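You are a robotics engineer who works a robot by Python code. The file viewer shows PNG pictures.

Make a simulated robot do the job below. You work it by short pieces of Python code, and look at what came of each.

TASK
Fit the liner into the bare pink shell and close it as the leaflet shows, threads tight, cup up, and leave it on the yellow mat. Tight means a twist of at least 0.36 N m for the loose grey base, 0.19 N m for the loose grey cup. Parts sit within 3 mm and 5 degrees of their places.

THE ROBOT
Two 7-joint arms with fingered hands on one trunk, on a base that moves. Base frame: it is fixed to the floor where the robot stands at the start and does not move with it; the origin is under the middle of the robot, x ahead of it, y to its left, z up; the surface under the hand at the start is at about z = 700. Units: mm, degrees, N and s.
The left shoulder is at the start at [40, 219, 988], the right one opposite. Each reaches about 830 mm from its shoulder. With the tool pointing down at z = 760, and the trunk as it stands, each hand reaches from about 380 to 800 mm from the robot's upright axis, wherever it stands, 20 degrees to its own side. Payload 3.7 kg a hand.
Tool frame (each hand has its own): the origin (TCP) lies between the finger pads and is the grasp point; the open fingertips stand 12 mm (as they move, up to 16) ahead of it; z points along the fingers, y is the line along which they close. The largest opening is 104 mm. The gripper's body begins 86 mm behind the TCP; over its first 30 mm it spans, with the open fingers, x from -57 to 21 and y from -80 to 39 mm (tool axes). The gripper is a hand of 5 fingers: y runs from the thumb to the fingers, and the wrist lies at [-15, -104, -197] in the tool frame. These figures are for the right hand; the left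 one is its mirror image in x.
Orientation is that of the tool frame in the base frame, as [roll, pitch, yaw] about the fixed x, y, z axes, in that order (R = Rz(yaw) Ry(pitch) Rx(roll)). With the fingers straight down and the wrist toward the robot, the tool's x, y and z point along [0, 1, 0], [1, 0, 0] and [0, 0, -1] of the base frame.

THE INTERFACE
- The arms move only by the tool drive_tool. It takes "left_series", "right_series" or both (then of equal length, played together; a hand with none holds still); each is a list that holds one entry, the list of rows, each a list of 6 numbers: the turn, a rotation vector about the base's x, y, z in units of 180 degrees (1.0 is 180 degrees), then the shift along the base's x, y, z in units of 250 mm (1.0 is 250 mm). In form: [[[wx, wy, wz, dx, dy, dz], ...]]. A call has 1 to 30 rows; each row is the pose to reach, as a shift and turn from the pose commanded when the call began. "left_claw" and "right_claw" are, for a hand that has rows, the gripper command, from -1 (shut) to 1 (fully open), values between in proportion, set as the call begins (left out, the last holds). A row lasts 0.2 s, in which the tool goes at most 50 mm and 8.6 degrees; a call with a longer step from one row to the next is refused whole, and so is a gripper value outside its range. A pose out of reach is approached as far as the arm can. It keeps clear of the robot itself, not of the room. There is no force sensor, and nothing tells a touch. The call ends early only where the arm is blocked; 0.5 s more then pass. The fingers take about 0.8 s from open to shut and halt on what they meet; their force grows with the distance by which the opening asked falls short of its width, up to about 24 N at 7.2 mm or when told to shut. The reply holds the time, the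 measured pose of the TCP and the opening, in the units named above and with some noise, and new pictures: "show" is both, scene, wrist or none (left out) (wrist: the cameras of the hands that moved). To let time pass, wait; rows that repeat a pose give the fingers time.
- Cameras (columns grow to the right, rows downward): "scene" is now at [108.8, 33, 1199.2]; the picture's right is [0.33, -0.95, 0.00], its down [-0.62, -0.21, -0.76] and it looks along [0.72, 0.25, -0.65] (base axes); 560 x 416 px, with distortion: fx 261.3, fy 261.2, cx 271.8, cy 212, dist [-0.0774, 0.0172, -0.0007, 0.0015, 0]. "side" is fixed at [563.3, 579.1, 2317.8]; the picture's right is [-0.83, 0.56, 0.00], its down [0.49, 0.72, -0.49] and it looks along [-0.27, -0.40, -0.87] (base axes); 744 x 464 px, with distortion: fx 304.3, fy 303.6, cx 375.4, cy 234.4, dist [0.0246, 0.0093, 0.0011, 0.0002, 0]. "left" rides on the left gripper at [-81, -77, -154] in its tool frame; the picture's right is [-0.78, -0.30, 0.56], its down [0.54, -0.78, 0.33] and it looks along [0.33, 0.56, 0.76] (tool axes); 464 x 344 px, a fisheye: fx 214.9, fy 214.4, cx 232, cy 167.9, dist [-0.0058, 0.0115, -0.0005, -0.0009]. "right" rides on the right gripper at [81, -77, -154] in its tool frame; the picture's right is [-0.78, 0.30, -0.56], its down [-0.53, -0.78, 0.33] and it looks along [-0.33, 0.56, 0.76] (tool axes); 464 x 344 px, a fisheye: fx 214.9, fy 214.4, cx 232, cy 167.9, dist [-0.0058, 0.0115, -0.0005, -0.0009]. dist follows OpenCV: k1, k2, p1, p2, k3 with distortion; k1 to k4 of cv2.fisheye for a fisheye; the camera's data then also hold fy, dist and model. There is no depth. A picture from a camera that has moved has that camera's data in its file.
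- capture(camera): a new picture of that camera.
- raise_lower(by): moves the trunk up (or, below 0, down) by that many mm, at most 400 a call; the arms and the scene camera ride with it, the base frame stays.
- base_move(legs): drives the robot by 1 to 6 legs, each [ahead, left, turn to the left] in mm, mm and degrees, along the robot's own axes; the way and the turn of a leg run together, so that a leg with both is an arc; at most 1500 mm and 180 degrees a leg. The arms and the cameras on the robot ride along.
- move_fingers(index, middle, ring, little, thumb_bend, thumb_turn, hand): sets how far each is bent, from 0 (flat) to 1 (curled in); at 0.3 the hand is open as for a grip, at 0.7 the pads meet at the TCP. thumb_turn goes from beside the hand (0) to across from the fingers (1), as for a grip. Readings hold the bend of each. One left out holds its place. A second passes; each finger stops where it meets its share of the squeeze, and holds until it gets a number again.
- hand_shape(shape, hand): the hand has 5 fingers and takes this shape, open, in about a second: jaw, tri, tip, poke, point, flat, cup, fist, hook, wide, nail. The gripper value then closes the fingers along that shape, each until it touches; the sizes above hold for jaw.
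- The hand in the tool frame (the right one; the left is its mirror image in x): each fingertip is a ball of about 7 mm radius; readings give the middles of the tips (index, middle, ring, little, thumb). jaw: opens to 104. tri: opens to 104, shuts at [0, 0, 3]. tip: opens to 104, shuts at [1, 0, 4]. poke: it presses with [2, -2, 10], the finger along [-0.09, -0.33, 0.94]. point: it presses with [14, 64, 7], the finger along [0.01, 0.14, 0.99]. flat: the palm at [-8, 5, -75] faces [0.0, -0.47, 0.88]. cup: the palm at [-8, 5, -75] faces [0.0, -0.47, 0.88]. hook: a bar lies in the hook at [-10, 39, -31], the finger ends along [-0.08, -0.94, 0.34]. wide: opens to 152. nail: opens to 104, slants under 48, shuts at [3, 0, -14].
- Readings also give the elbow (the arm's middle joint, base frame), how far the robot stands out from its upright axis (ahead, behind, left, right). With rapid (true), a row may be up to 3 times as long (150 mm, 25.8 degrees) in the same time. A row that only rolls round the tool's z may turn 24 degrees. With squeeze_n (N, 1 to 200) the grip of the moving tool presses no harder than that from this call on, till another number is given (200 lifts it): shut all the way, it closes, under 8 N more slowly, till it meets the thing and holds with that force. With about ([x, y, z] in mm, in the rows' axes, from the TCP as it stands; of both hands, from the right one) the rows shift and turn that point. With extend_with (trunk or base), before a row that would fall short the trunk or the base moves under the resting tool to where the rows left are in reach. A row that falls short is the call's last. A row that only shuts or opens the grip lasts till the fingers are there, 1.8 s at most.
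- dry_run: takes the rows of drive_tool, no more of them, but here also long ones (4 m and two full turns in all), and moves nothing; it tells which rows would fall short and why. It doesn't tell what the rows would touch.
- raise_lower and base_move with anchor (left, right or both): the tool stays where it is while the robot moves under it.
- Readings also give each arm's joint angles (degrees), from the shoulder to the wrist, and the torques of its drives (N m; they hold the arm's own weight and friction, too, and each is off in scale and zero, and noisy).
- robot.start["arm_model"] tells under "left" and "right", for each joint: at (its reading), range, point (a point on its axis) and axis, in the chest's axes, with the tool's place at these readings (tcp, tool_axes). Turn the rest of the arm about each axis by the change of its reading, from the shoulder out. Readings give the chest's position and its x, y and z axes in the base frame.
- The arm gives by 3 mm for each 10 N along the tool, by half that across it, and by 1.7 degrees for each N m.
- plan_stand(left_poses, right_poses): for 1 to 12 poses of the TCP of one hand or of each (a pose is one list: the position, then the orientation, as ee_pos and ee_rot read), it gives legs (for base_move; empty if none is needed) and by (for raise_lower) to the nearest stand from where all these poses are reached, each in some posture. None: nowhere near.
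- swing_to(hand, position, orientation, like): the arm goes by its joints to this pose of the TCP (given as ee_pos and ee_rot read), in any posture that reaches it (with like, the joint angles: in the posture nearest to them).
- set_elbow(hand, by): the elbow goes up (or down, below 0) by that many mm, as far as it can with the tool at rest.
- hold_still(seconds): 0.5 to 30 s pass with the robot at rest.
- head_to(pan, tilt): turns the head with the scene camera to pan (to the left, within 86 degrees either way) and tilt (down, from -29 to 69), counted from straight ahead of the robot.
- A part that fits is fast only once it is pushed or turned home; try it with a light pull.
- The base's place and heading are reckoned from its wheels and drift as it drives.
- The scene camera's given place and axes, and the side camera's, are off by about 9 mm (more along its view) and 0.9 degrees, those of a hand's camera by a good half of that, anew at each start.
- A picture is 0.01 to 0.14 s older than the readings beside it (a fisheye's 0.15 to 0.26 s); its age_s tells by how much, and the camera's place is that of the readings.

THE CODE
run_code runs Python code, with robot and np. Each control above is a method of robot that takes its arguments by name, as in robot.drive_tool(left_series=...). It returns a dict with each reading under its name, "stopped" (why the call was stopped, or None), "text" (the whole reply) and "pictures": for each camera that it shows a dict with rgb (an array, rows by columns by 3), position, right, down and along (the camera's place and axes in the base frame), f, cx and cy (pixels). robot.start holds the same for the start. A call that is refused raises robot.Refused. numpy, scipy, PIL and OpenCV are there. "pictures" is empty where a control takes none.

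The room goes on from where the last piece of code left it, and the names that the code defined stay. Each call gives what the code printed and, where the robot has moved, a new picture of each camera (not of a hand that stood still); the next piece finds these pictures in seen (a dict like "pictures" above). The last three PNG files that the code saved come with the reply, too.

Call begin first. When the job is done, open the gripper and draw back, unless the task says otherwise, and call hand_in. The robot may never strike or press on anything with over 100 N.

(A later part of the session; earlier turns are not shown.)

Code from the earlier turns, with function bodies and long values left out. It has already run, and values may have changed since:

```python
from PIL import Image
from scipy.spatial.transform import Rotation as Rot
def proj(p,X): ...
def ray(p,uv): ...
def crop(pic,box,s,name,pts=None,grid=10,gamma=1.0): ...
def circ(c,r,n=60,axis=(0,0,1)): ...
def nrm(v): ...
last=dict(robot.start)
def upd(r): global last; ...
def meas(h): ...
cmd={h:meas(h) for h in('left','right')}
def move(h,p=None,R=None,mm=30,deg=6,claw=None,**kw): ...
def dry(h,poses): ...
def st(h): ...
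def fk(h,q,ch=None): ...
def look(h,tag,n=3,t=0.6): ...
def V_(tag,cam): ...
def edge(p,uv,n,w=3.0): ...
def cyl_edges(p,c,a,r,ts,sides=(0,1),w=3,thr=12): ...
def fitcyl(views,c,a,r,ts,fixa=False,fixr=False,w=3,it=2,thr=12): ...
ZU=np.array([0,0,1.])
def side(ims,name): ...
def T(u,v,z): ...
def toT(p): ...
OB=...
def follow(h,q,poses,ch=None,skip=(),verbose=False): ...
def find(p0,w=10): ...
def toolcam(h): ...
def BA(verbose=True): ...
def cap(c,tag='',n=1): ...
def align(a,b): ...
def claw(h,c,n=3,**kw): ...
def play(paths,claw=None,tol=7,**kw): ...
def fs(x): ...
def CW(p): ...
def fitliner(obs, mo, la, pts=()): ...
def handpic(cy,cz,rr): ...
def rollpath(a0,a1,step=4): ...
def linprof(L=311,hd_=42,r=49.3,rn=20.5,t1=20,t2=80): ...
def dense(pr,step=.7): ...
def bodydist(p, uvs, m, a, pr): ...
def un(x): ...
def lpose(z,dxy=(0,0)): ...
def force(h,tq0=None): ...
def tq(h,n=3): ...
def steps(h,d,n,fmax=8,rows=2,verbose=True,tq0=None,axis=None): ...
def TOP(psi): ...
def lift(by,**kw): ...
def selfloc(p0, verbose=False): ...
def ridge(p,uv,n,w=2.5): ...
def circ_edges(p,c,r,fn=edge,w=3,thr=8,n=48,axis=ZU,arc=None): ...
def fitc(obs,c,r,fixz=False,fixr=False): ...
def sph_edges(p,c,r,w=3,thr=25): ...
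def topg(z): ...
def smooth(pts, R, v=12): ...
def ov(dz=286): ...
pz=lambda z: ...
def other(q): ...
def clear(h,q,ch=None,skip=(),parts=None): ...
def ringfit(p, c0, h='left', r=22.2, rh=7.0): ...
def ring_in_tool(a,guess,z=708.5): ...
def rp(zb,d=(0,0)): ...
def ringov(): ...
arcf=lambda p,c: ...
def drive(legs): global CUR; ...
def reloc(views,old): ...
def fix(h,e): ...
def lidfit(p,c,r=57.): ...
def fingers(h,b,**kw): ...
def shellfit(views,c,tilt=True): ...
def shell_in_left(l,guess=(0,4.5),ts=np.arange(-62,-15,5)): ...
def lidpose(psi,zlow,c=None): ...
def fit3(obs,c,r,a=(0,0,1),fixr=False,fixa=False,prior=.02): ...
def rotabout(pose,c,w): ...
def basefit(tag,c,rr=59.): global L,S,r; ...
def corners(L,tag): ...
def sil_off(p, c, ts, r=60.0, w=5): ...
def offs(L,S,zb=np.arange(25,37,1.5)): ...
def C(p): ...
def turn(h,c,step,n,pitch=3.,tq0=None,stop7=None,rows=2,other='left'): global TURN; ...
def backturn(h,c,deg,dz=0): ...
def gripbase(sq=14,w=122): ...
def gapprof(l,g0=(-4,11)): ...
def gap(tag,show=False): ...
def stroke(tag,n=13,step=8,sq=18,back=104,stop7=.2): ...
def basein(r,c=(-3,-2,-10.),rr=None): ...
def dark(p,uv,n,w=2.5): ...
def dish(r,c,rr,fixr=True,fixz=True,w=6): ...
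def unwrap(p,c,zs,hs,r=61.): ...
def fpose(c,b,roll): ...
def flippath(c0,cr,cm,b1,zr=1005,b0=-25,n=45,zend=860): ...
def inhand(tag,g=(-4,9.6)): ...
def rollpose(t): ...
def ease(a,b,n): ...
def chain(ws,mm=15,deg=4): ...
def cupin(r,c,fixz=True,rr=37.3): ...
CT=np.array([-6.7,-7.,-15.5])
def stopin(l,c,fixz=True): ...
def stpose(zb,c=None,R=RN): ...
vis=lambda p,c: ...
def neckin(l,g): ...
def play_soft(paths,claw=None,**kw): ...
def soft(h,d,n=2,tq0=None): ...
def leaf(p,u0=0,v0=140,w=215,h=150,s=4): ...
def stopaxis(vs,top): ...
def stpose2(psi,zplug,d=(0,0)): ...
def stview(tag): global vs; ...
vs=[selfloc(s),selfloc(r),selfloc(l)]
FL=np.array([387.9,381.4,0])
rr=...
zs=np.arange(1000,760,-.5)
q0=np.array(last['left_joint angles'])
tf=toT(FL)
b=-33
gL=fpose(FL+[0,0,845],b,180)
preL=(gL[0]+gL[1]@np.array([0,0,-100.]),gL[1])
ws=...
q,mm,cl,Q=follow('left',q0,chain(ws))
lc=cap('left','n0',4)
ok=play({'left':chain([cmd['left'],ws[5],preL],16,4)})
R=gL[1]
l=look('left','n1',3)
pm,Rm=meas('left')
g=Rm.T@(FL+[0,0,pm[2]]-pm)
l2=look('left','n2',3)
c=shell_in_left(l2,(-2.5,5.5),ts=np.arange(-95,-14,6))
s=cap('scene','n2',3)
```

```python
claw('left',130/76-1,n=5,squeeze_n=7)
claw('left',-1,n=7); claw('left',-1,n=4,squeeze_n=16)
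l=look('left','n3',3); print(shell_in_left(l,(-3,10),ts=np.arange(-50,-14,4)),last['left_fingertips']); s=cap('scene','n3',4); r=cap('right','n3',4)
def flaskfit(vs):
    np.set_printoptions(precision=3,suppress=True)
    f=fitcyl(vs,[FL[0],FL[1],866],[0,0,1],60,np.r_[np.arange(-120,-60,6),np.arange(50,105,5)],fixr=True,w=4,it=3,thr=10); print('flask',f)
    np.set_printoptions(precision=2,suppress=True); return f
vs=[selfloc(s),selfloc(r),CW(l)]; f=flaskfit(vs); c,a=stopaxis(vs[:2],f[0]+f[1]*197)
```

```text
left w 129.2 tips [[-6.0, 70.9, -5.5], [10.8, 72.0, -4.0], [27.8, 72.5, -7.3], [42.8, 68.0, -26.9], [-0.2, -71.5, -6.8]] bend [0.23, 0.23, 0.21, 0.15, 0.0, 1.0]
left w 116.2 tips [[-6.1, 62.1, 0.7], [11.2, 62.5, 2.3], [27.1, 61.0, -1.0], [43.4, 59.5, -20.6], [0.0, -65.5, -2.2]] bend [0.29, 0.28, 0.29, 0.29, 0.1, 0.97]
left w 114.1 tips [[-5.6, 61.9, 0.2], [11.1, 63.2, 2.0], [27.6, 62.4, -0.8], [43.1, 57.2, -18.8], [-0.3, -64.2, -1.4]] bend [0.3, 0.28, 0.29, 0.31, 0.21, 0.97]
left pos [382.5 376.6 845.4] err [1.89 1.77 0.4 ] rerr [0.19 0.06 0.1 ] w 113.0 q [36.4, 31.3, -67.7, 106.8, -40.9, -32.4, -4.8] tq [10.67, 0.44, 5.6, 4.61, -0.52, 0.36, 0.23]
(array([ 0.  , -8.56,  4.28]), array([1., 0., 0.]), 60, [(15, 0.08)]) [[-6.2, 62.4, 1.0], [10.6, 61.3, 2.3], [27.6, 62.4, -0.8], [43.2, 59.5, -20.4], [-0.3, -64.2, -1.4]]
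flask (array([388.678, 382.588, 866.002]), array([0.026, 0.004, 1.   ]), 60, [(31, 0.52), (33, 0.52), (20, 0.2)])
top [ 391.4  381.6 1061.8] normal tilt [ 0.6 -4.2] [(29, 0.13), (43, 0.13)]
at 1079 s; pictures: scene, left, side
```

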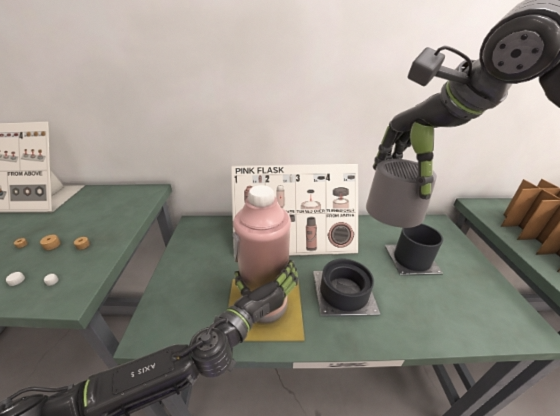

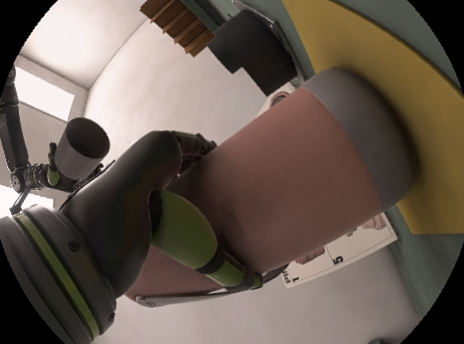

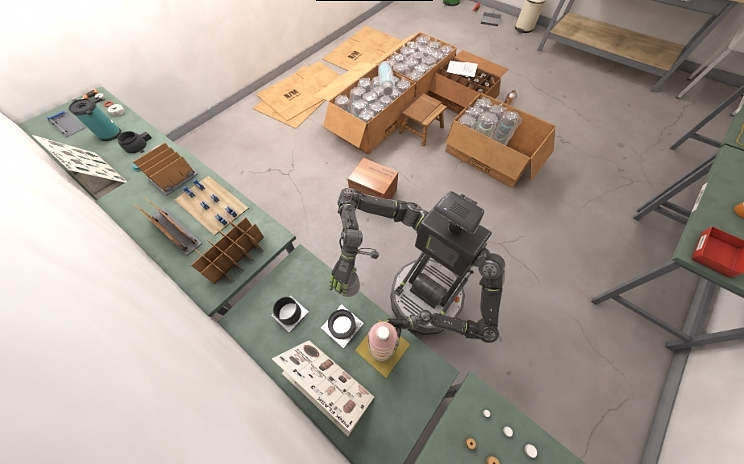

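```python
move('left',cmd['left'][0]+[-1.6,-.2,-1.],mm=1)
l=look('left','n4',4); s=cap('scene','n4',4); r=cap('right','n4',4); vs=[selfloc(s),selfloc(r),CW(l)]; f=flaskfit(vs); cTop,a=stopaxis(vs[:2],f[0]+f[1]*197)
pm,Rm=meas('right'); ct,rep,q=cupin(r,CT); print('top in hand',ct,rep)
cb=ct+[0,0,81.3]; a=np.array([0,0,1.])
for it in range(3):
    E=circ_edges(q,cb,49.3,edge,3,6,72,a,arc=lambda X:(X-cb)[:2]@nrm(q['position']-cb)[:2]>12); cb,_,rep=fitc([(q,E)],cb,49.3,fixz=True,fixr=True)
print('bottom in hand',cb,rep)
cw=pm+Rm@cb; aw=ZU*1.; L=vs[2]; Lc=CW(lc); S=vs[0]
for it in range(3):
    obs=[(p,circ_edges(p,cw,49.3,edge,3,6,60,aw,arc=lambda X,p=p:not arcf(p,cw)(X))+circ_edges(p,cw,48.6,ridge,3,3,60,aw,arc=arcf(p,cw))) for p in(L,Lc)]+[(S,circ_edges(S,cw,49.3,edge,2.5,8,60,aw,arc=arcf(S,cw)))]
    cw,aw,rr,rep=fit3(obs,cw,49.1,aw); print(cw,np.degrees(aw[:2]),rr,rep,Rm.T@(cw-pm))
P_=np.r_[circ(cw,rr,40,aw),circ(cw+aw*81,45,40,aw)]; ims=[]
for p in(S,L,Lc):
    u,v=proj(p,cw+[0,0,35])[0]; w=int(90*p['f']/np.linalg.norm(p['position']-cw)); ims.append(crop(p,(int(u)-w,int(v)-w,int(u)+w,int(v)+w),280/w,None,pts=P_,gamma=.7))
side(ims,'s.png')
```

```text
left pos [381.2 377.8 845.6] err [2.19 3.17 1.6 ] rerr [ 0.19 -0.07  0.1 ] w 112.9 q [36.1, 31.4, -67.5, 107.0, -41.3, -32.2, -4.6] tq [8.74, 1.31, 4.34, 4.13, -0.18, 0.23, 0.29]
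flask (array([390.342, 382.929, 866.   ]), array([-0.001,  0.005,  1.   ]), 60, [(27, 0.78), (38, 0.31), (25, 0.5)])
top [ 390.7  381.7 1062. ] normal tilt [ 0.3 -3.4] [(32, 0.11), (40, 0.19)]
top in hand [ -6.86  -7.84 -15.5 ] [(35, 0.47)]
bottom in hand [-5.65 -5.88 65.8 ] [(23, 0.15)]
[ 404.02  130.34 1053.86] [-2.85  0.15] 50.5688066810101 [(37, 0.15), (18, 0.49), (3, 0.28)] [-8.09 -4.86 67.25]
[ 404.38  130.82 1052.53] [-1.47  0.62] 51.04166021808507 [(55, 0.12), (28, 1.07), (4, 0.67)] [-7.87 -4.3  68.57]
[ 403.9   131.42 1051.8 ] [-1.32  0.98] 51.08157610281259 [(59, 0.12), (32, 1.05), (3, 0.68)] [-7.11 -4.38 69.3 ]
at 1080 s; pictures: scene, side, s.png
```

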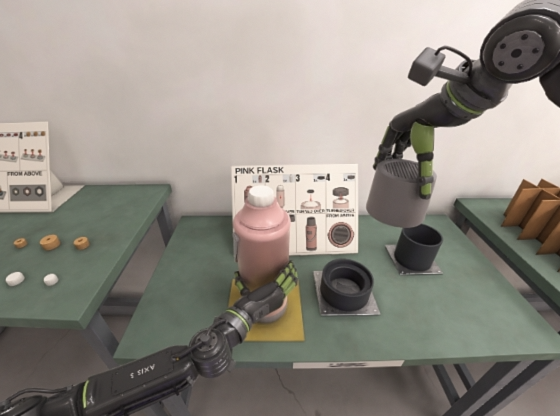

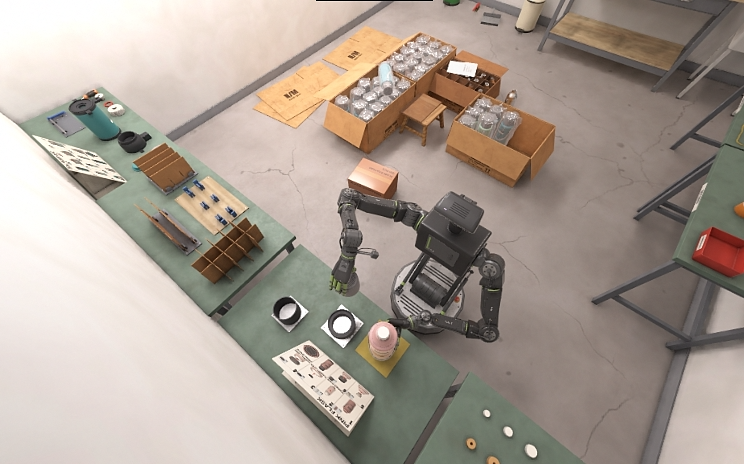

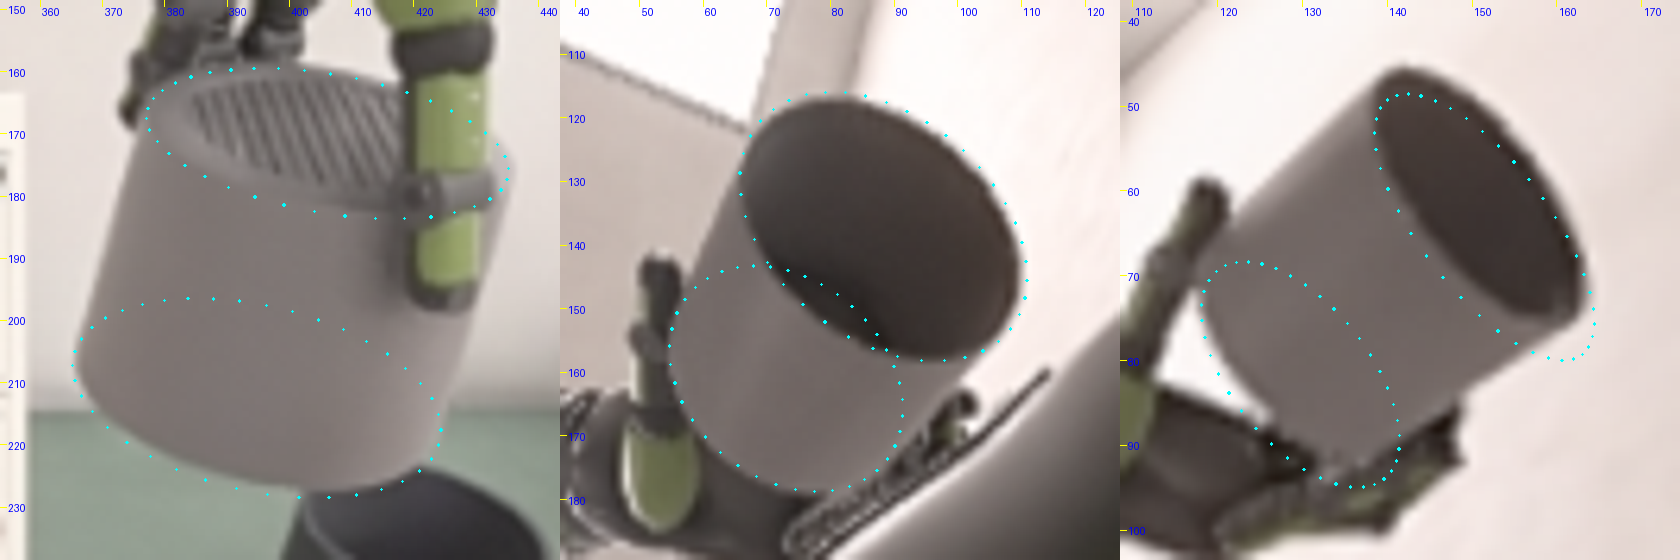

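```python
FL=np.array([390.5,382.2,0]); CB=np.array([-5.9,-6.,66.]); CA=nrm([-0.8/81,-1.3/81,-1])
ER=np.array([-2.5,0.5,1.5])
def cuppose(psi,zlow,d=(0,0)):
    R=TOP(psi); R=Rot.from_rotvec(np.cross(R@CA,ZU)).as_matrix()@R
    return np.array([FL[0]+d[0],FL[1]+d[1],zlow])-ER-R@CB,R
qr=np.array(last['right_joint angles']); a_=(cmd['right'][0]+[0,0,30],cmd['right'][1])
for psi in(45,60,70):
    q,mm,cl,Q=follow('right',qr,chain([cmd['right'],a_,cuppose(psi,1082)]),skip=('flask',)); print(psi,q,mm,cl)
    if q is not None:
        q,mm,cl,Q=follow('right',q,chain([cuppose(psi,1082),cuppose(psi,1000),cuppose(-30,1000)]),skip=('flask',)); print('   ',q,mm,cl)
print(dry('right',[a_,cuppose(60,1082)])[:200])
play({'right':chain([cmd['right'],a_],10,4)+chain([a_,cuppose(60,1082)],15,3.5)})
r=look('right','p0',4); st('left'); s=cap('scene','p0',4); l=cap('left','p0',4); vs=[selfloc(s),selfloc(r),CW(l)]
pm,Rm=meas('right'); cw=pm+Rm@CB; print(cw)
P_=np.r_[circ(cw,49.3,40),circ(FL+[0,0,1062],23.2,30),circ(FL+[0,0,1005],46.5,40),circ(FL+[0,0,980],60,40)]
side([crop(vs[0],(210,110,310,260),6,None,pts=P_),crop(vs[1],(110,130,300,300),5.3,None,pts=P_)],'s.png')
```

```text
45 [116.78   9.1  -84.14  56.65 102.61 -76.64   6.88] 31.082652870075222 (323, 'fing', 'leaflet')
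    [ 120.     -3.77 -104.24   58.74   87.37  -92.6    87.64] 19.225628152623955 (270, 'fing', 'leaflet')
60 [114.53   7.76 -80.56  50.3  108.79 -79.49 -12.04] 30.760315987104445 (332, 'fing', 'leaflet')
    [ 120.49   -3.9  -105.13   58.74   88.27  -92.06   87.66] 19.099842145322278 (270, 'fing', 'leaflet')
70 [113.5    5.57 -78.44  43.97 112.67 -83.28 -24.92] 28.566925218682112 (341, 'fing', 'leaflet')
    [ 120.85   -4.   -105.81   58.74   88.96  -91.66   87.67] 18.999729109957194 (270, 'fing', 'leaflet')
every row is in reach
right fingertips at the last pose, as now bent (base frame): [[388.0, 443.0, 1143.0], [407.0, 433.0, 1144.0], [422.0, 425.0, 1147.0], [442.0, 440.0, 1170.0], [370.0, 332.0, 1148.
right pos [ 385.3  389.3 1148.7] err [-2.9  -0.75  2.37] rerr [ 0.13  0.04 -0.1 ] w 97.8 q [114.8, 8.6, -80.2, 51.6, 108.9, -79.6, -11.3] tq [16.58, 1.94, 4.56, -0.88, 0.07, 0.62, -0.03]
left pos [381. 377. 845.] err [1.99 2.37 1.  ] rerr [ 0.06 -0.19 -0.  ] w 113.2 q [36.1, 31.5, -67.6, 107.1, -41.2, -32.2, -4.8] tq [9.03, 1.68, 4.68, 3.79, -0.11, -0.1, 0.32]
[ 390.04  381.09 1082.84]
at 1085 s; pictures: scene, right, side, s.png
```

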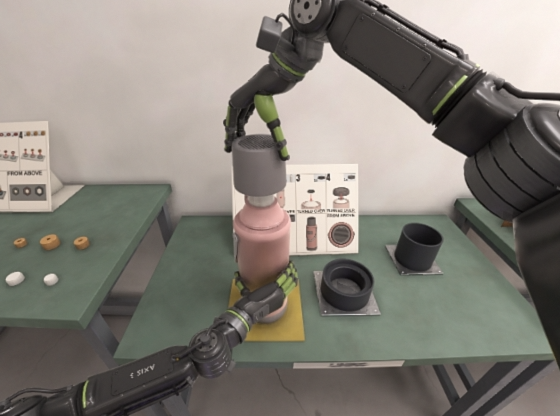

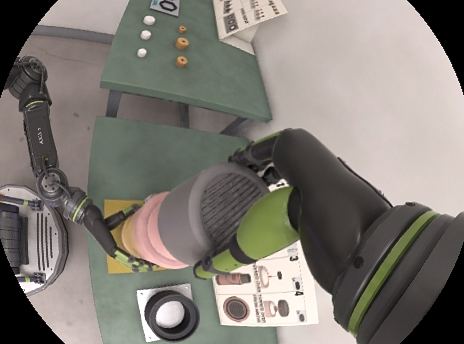

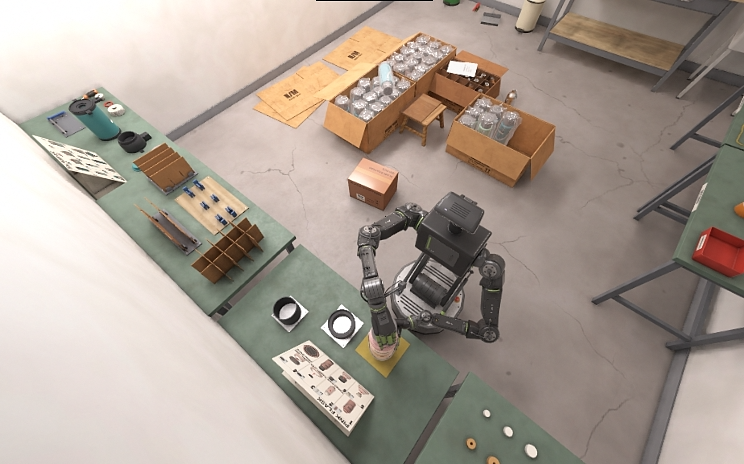

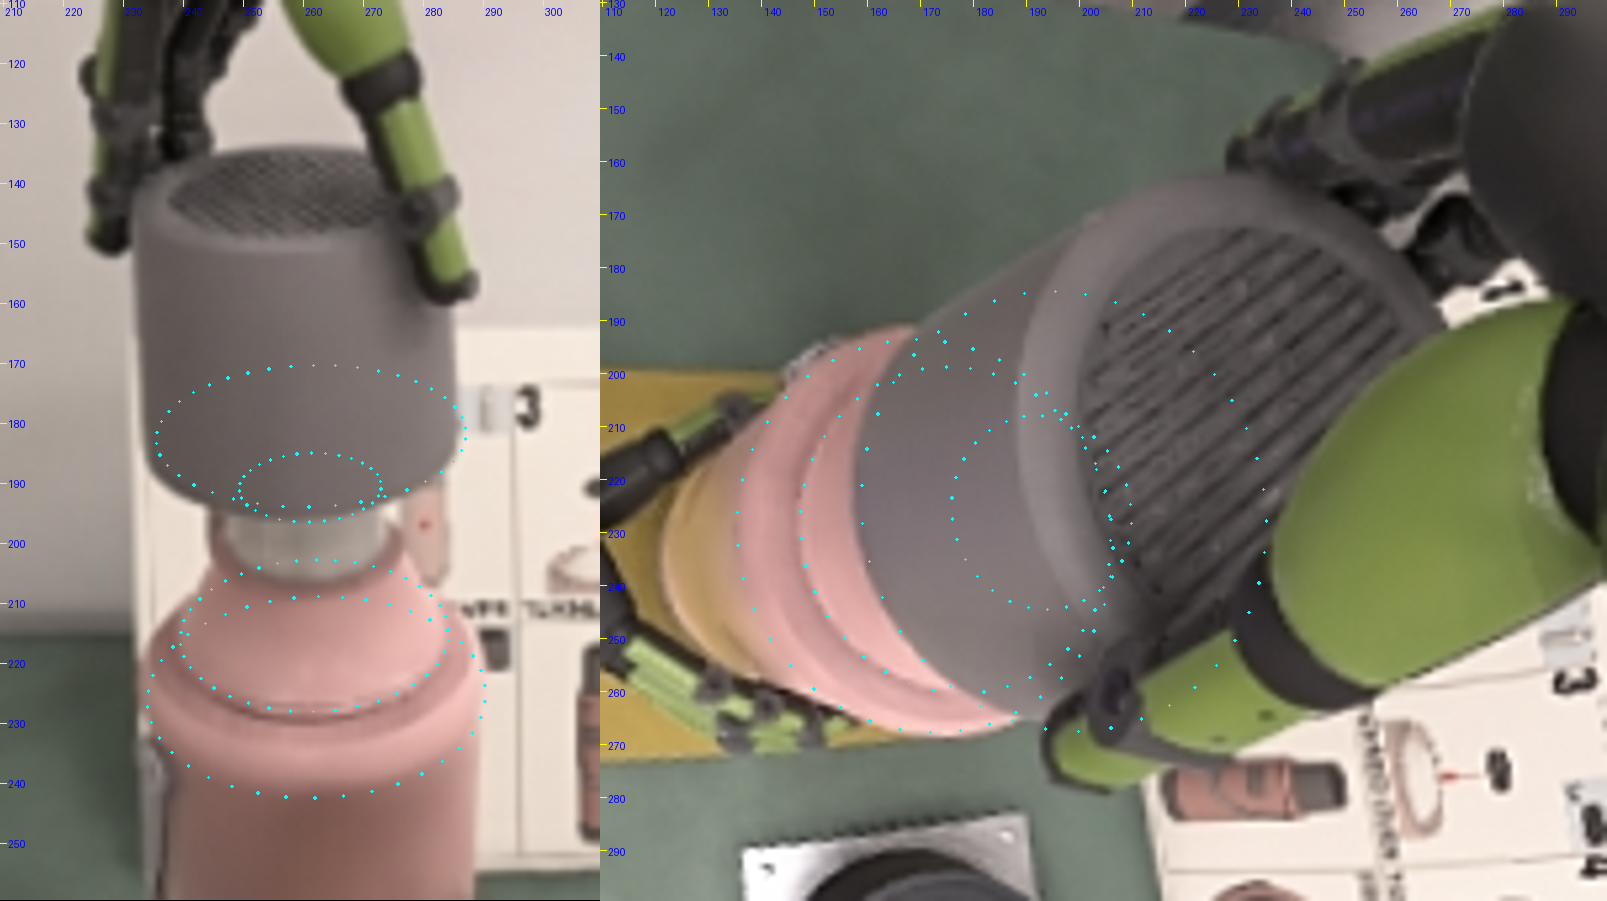

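```python
ps=cap('scene','a',3); pr=cap('right','a',3); pl=cap('left','a',3)
print(ps['position'],ps['along'])
Image.fromarray(np.asarray(ps['rgb']).astype(np.uint8)).resize((1120,832),Image.BICUBIC).save('s.png')
side([crop(pr,(0,0,464,344),2,None,grid=0),crop(pl,(0,0,464,344),2,None,grid=0)],'w.png')
st('right'); st('left')
```

```text
[ -24.8  234.1 1307.7] [ 0.8   0.25 -0.55]
right pos [ 385.3  389.3 1148.7] err [-2.9  -0.75  2.37] rerr [ 0.13  0.04 -0.1 ] w 97.8 q [114.8, 8.6, -80.2, 51.6, 108.9, -79.6, -11.3] tq [16.58, 1.94, 4.56, -0.88, 0.07, 0.62, -0.03]
left pos [381. 377. 845.] err [1.99 2.37 1.  ] rerr [ 0.06 -0.19 -0.  ] w 113.2 q [36.1, 31.5, -67.6, 107.1, -41.2, -32.2, -4.8] tq [9.03, 1.68, 4.68, 3.79, -0.11, -0.1, 0.32]
at 1085 s; pictures: s.png, w.png
```

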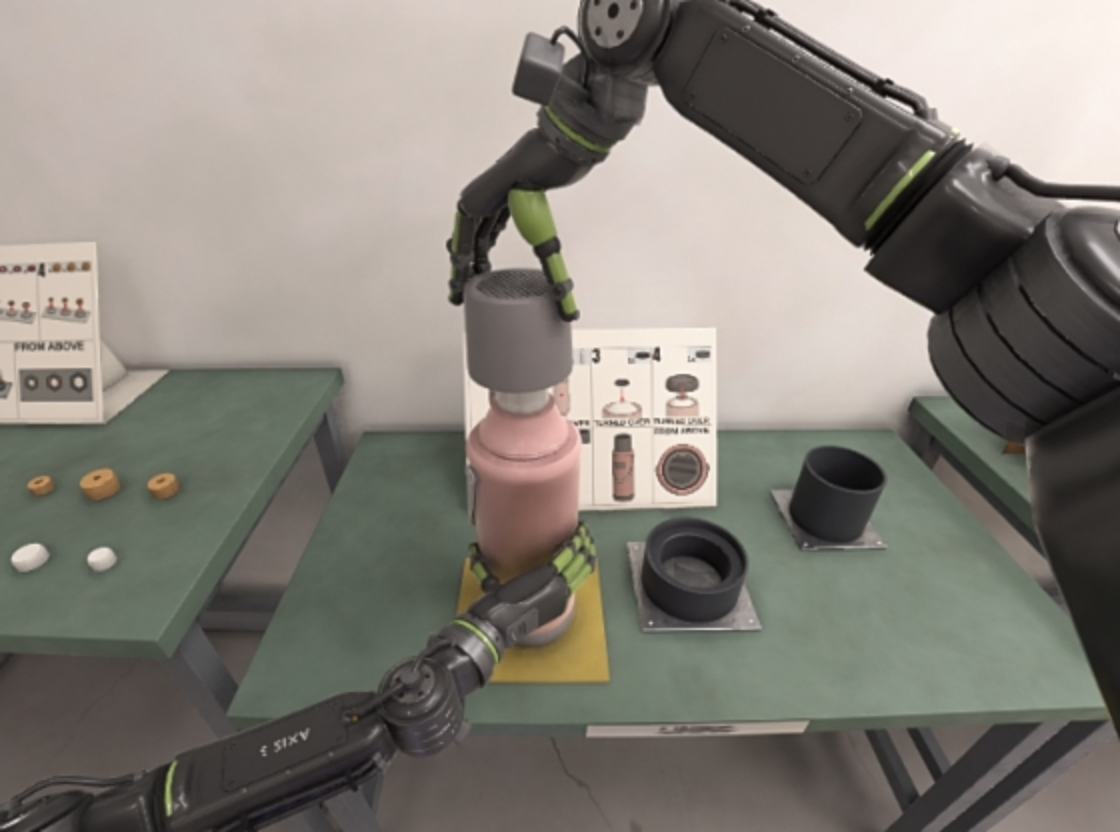

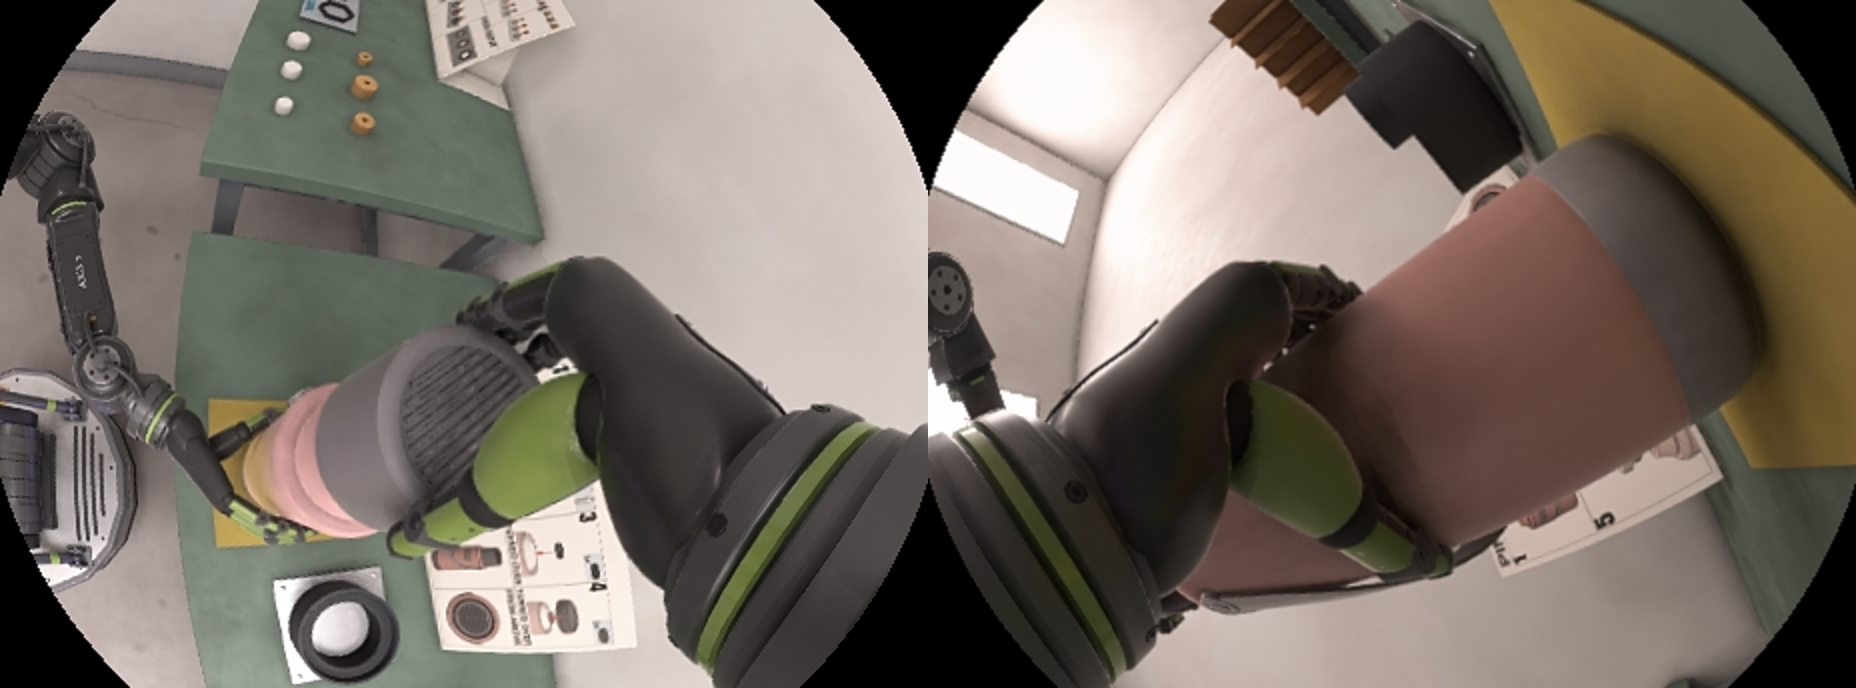

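```python
P=cuppose(60,1030,(0,-1))
print(move('right',P[0],P[1],mm=8))
t0=tq('right'); st('right')
ps=cap('scene','a',3); pr=cap('right','a',3)
qs=selfloc(ps); 
pm,Rm=meas('right'); cb=pm+Rm@CB; print('cup lower',cb)
pts=np.r_[circ(cb,49.5,40),circ([FL[0],FL[1],993],50,40)]
side([crop(qs,(215,140,305,260),8,None,pts=None),crop(qs,(215,140,305,260),8,None,pts=pts)],'s.png')
crop(pr,(100,140,290,290),6,'w.png')
```

```text
True
right pos [ 384.2  389.8 1096.9] err [-4.    0.75  2.57] rerr [ 0.13  0.04 -0.1 ] w 97.8 q [109.5, 12.8, -81.1, 61.6, 105.3, -74.4, -7.5] tq [17.06, 0.95, 5.39, -0.94, 0.01, 0.6, -0.06]
cup lower [ 388.94  381.59 1031.04]
at 1089 s; pictures: scene, right, side, s.png, w.png
```

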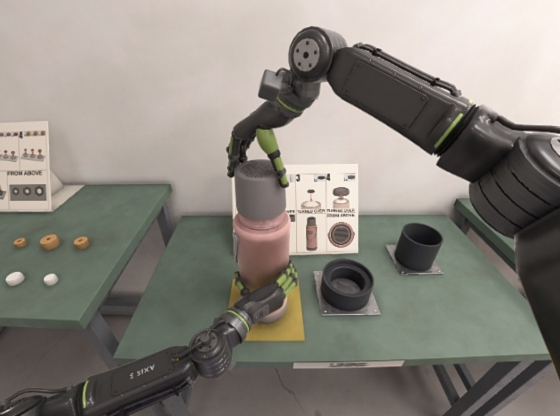

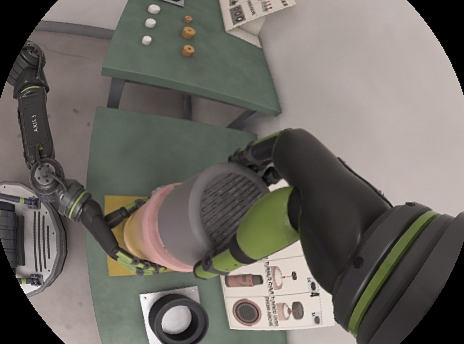

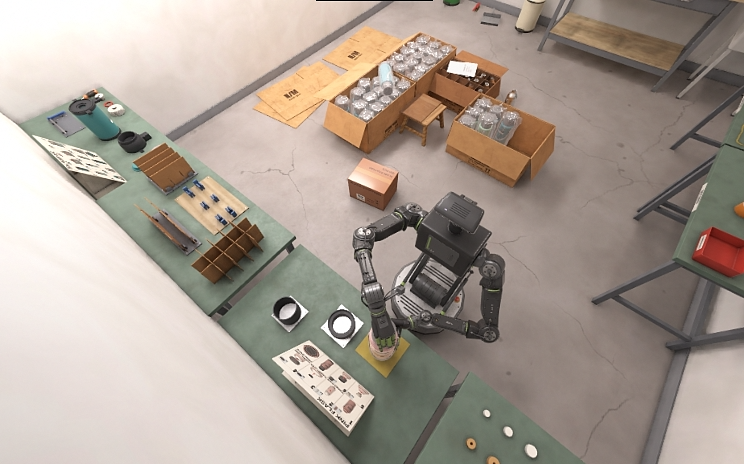

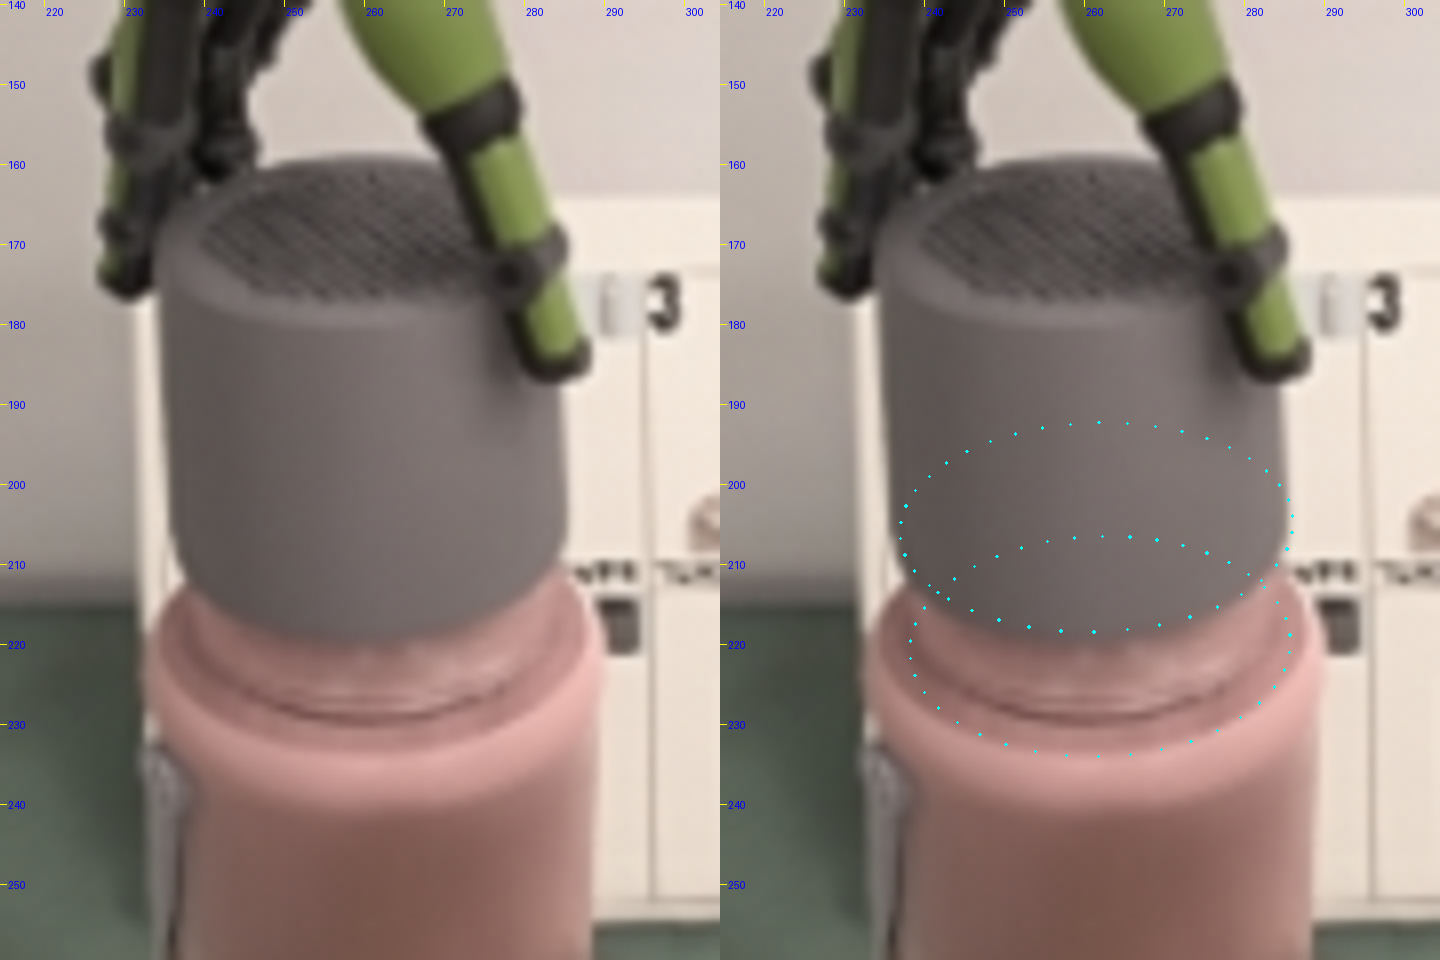

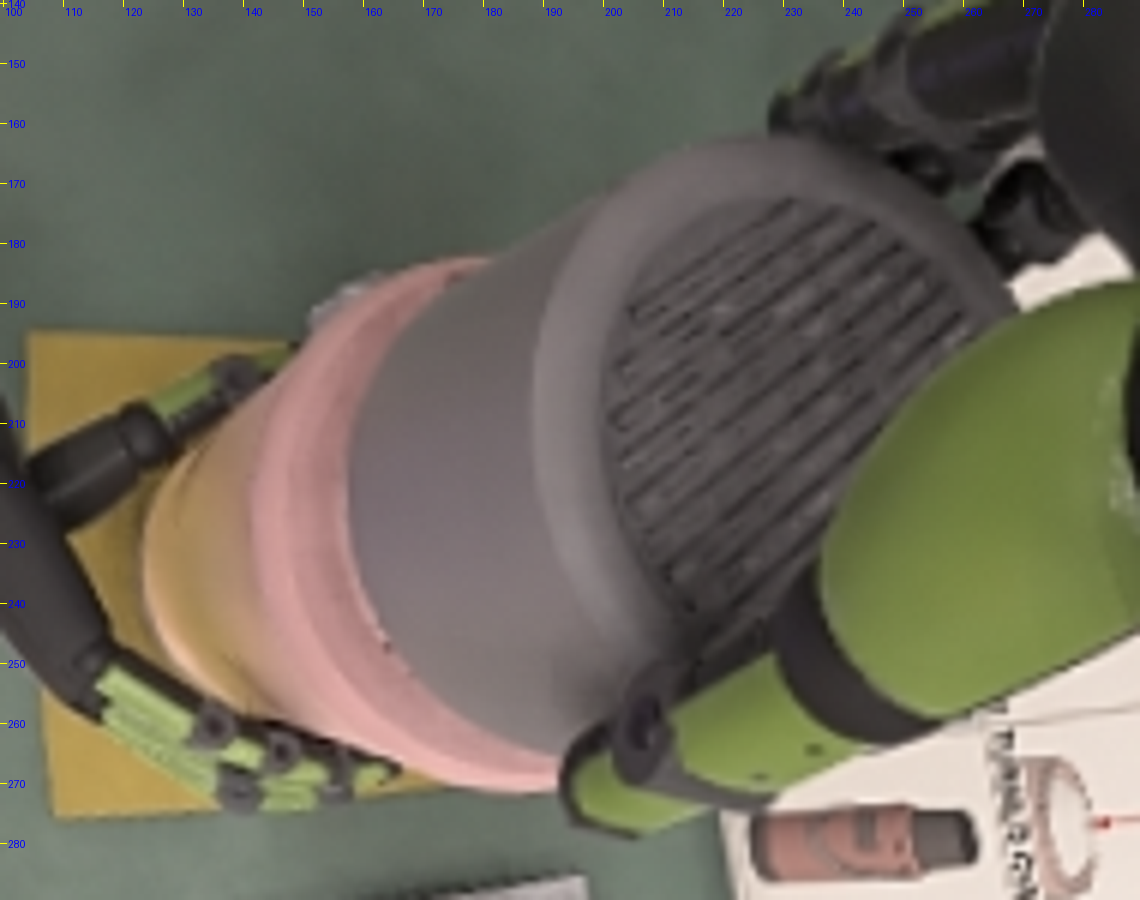

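```python
def lat(p,c,r,ts,w=4):
    out=[]
    for t in ts:
        row=[t]
        for sd in (0,1):
            es=cyl_edges(p,np.array([c[0],c[1],0.]),ZU,r,[t],sides=(sd,),w=w,thr=6)
            if len(es):
                d=ray(p,es[0]); n=nrm(np.cross(d,ZU)); row.append(-(n@(np.array([c[0],c[1],0])-p['position'])))
            else: row.append(np.nan)
        row+= [(row[1]+row[2])/2,abs(row[1]-row[2])/2]; out.append(row)
    return np.array(out)
np.set_printoptions(precision=1,suppress=True)
print(lat(qs,FL,48,np.arange(1035,1110,6)))
print(lat(qs,FL,60,np.arange(900,990,8)))
qr=selfloc(pr,True)
print(lat(qr,FL,48,np.arange(1035,1110,6)))
print(lat(qr,FL,60,np.arange(950,990,8)))
np.set_printoptions(precision=2,suppress=True)
print(CA, Rm@CA, qr['position'])
c_,rep,q_=cupin(pr,CT); print(c_,rep)
```

```text
[[1035.    48.4  -52.3   -1.9   50.3]
 [1041.    48.2  -51.9   -1.8   50. ]
 [1047.    47.9  -51.5   -1.8   49.7]
 [1053.    47.4  -51.3   -1.9   49.3]
 [1059.    46.8  -51.4   -2.3   49.1]
 [1065.    46.1  -51.4   -2.6   48.7]
 [1071.    47.   -51.2   -2.1   49.1]
 [1077.    53.   -50.8    1.1   51.9]
 [1083.    52.1  -50.5    0.8   51.3]
 [1089.    48.9  -50.4   -0.7   49.6]
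 [1095.    47.   -49.9   -1.4   48.4]
 [1101.    46.5  -50.7   -2.1   48.6]
 [1107.    46.7  -50.    -1.7   48.4]]
[[900.   58.3 -63.9  -2.8  61.1]
 [908.   58.2 -67.4  -4.6  62.8]
 [916.   58.1 -58.5  -0.2  58.3]
 [924.   57.9 -59.2  -0.6  58.5]
 [932.   57.9 -66.5  -4.3  62.2]
 [940.   58.2 -66.2  -4.   62.2]
 [948.   58.6 -65.6  -3.5  62.1]
 [956.   58.7 -65.6  -3.5  62.2]
 [964.   58.5 -65.5  -3.5  62. ]
 [972.   58.1 -64.1  -3.   61.1]
 [980.   58.5 -63.3  -2.4  60.9]
 [988.    nan -63.    nan   nan]]
a 8 [-0.4  0.2  0.2 -0.  -0.1 -0.1]
[[1035.    45.6    nan    nan    nan]
 [1041.    48.6    nan    nan    nan]
 [1047.    47.7    nan    nan    nan]
 [1053.     nan  -50.7    nan    nan]
 [1059.     nan    nan    nan    nan]
 [1065.    51.     nan    nan    nan]
 [1071.    46.6    nan    nan    nan]
 [1077.    48.7  -45.1    1.8   46.9]
 [1083.    49.5  -46.5    1.5   48. ]
 [1089.    50.   -50.8   -0.4   50.4]
 [1095.    50.3  -48.7    0.8   49.5]
 [1101.    49.9  -48.9    0.5   49.4]
 [1107.    48.4  -49.6   -0.6   49. ]]
[[950.   59.6 -61.9  -1.1  60.8]
 [958.   60.  -62.2  -1.1  61.1]
 [966.   60.2 -62.6  -1.2  61.4]
 [974.   60.5 -62.4  -1.   61.4]
 [982.   60.8 -62.2  -0.7  61.5]]
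[-0.01 -0.02 -1.  ] [ 0. -0.  1.] [ 288.1   334.68 1258.03]
[ -5.94  -8.42 -15.5 ] [(34, 0.54)]
at 1089 s; pictures: none, as the robot has not moved
```

```python
P=cuppose(60,1016,(0.5,-0.7))
move('right',P[0],P[1],mm=4)
t0=tq('right'); tl0=tq('left',2); st('right')
hit=steps('right',[0,0,-1.5],14,fmax=4,tq0=t0)
pm,Rm=meas('right'); print(hit,'cup lower',pm+Rm@CB); st('right'); st('left')
ps=cap('scene','a',3); pr=cap('right','a',3); qs=selfloc(ps)
side([crop(qs,(215,150,305,260),8,None),crop(pr,(110,160,230,280),7,None)],'s.png')
```

```text
right pos [ 383.8  390.1 1082.9] err [-4.9   0.75  2.57] rerr [ 0.13  0.04 -0.1 ] w 97.8 q [108.1, 13.6, -81.4, 63.6, 104.3, -73.0, -6.8] tq [17.09, 1.05, 5.53, -0.96, 0.02, 0.6, -0.07]
[ 388.7  389.4 1078.8] err [-3.7  0.3  1.7] F [-1.4 -1.4  0. ] M [ 0.2  -0.22 -0.1 ] w 97.8
[ 388.7  389.4 1077.3] err [-4.3 -0.1  2.4] F [1.4 2.  1.4] M [-0.58  0.37  0.2 ] w 97.8
[ 388.7  389.4 1075.8] err [-3.9 -1.3  3. ] F [-2.  -1.5 -1. ] M [ 0.35 -0.35 -0.17] w 97.8
[ 388.7  389.4 1074.3] err [-3.5  1.   2.2] F [-1.9 -1.2 -0.7] M [ 0.35 -0.38 -0.23] w 97.8
[ 388.7  389.4 1072.8] err [-4.2 -0.5  1.7] F [1.3 2.2 1.2] M [-0.62  0.3   0.12] w 97.8
[ 388.7  389.4 1071.3] err [-4.  -0.1  2.1] F [-1.8 -0.9 -0.4] M [ 0.21 -0.33 -0.21] w 97.8
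[ 388.7  389.4 1069.8] err [-2.9  0.4  2.9] F [-0.4 -0.4  0.4] M [ 0.2  -0.07  0.02] w 97.7
[ 388.7  389.4 1068.3] err [-3.1  0.6  3.9] F [-0.3 -0.1  3.1] M [ 0.15 -0.25 -0.13] w 97.6
[ 388.7  389.4 1066.8] err [-3.4  0.   5.4] F [3.  3.6 4.3] M [-0.49  0.32  0.21] w 97.4
True cup lower [ 390.15  381.17 1006.36]
right pos [ 385.3  389.4 1072.2] err [-3.4   0.05  5.37] rerr [ 0.11 -0.06 -0.1 ] w 97.4 q [108.0, 14.3, -83.3, 65.0, 105.0, -71.1, -6.6] tq [15.1, 1.01, 4.31, -0.13, 0.11, -0.12, -0.01]
left pos [380.5 377.  844.9] err [1.49 2.37 0.9 ] rerr [ 0.15 -0.14  0.1 ] w 111.6 q [36.3, 31.5, -67.8, 107.3, -40.8, -32.5, -5.0] tq [10.03, 1.49, 5.59, 3.61, -0.23, -0.44, 0.3]
at 1099 s; pictures: scene, right, side, s.png
```

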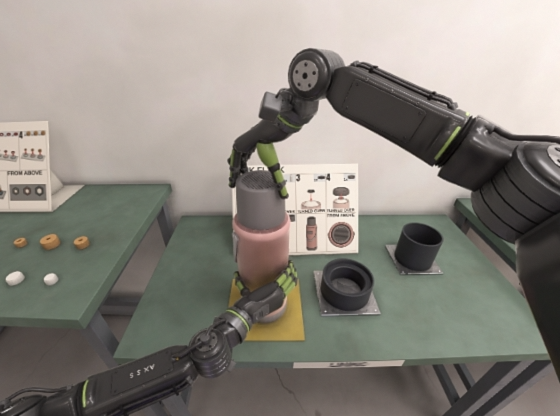

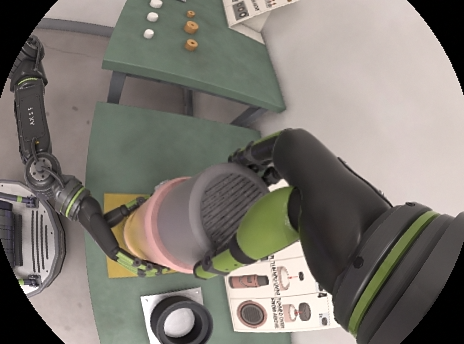

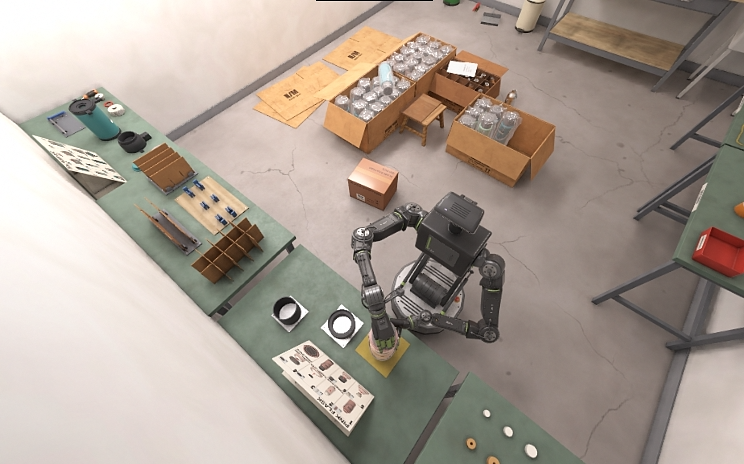

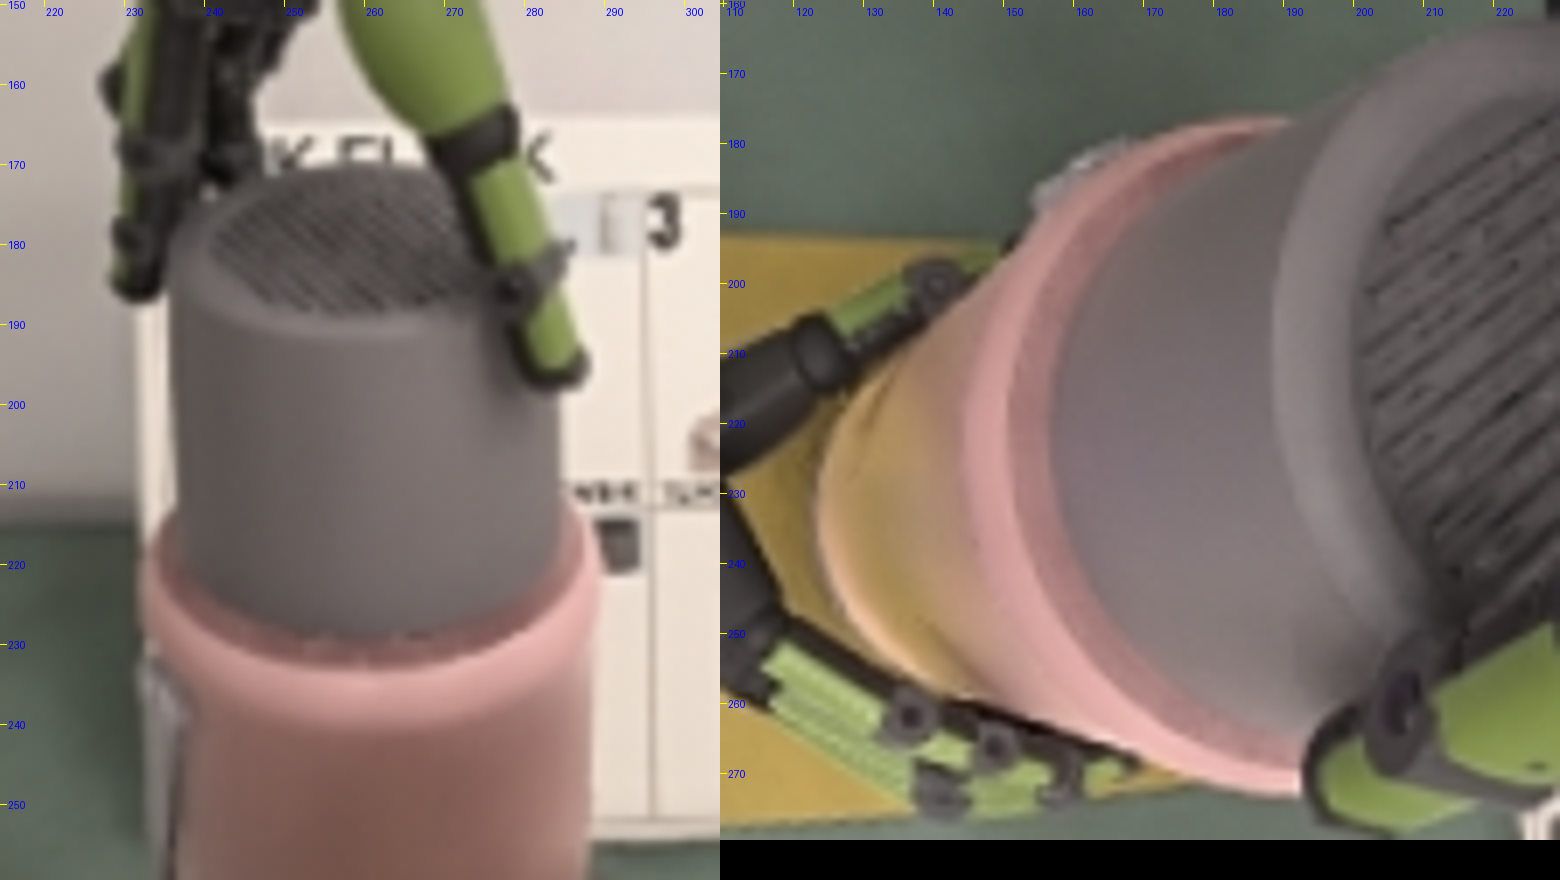

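```python
TURN=0
AX=cmd['right'][0]+cmd['right'][1]@CB; print(AX)
print(turn('right',AX,10,9,pitch=3.,stop7=.33))
t=tq('right'); print(t); st('right'); st('left')
pm,Rm=meas('right'); print('cup lower',pm+Rm@CB)
ps=cap('scene','a',3); pr=cap('right','a',3); qs=selfloc(ps)
side([crop(qs,(215,150,305,260),8,None),crop(pr,(110,160,230,280),7,None)],'s.png')
```

```text
[ 393.5  381.  1001. ]
  10 z 1071.2 e [-4.9  0.8  4.4] re [ 0.1 -0.3  0.2] tq [14.97, 1.42, 3.88, -0.57, -0.03, -0.11, -0.03] | o [1.5 2.4 0.9] 0.1 [3.18, -0.23, -0.33, 0.32]
OFF right [-4.95  0.01  5.03] 0.3469294201433387
  20 z 1071.7 e [-4.9  0.   5. ] re [ 0.  -0.2  0.3] tq [14.36, 0.67, 4.18, -1.41, -0.13, -0.25, -0.09] | o [1.6 2.3 0.9] -0.0 [3.31, -0.19, -0.45, 0.31]
True
[14.53  1.07  4.14 -1.09 -0.12 -0.17 -0.06]
right pos [ 386.8  390.6 1071.6] err [-5.05  0.11  4.93] rerr [ 0.03 -0.18  0.3 ] w 97.4 q [111.9, 14.7, -88.5, 71.4, 95.9, -69.0, 19.5] tq [14.52, 1.26, 4.19, -1.0, -0.09, -0.13, -0.05]
left pos [380.6 377.4 845. ] err [1.59 2.77 1.  ] rerr [ 0.2  -0.01 -0.  ] w 112.2 q [36.3, 31.6, -67.7, 107.2, -40.9, -32.2, -4.9] tq [9.71, 1.67, 6.09, 3.46, -0.36, -0.21, 0.34]
cup lower [ 388.7   381.15 1005.77]
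at 1102 s; pictures: scene, right, side, s.png
```

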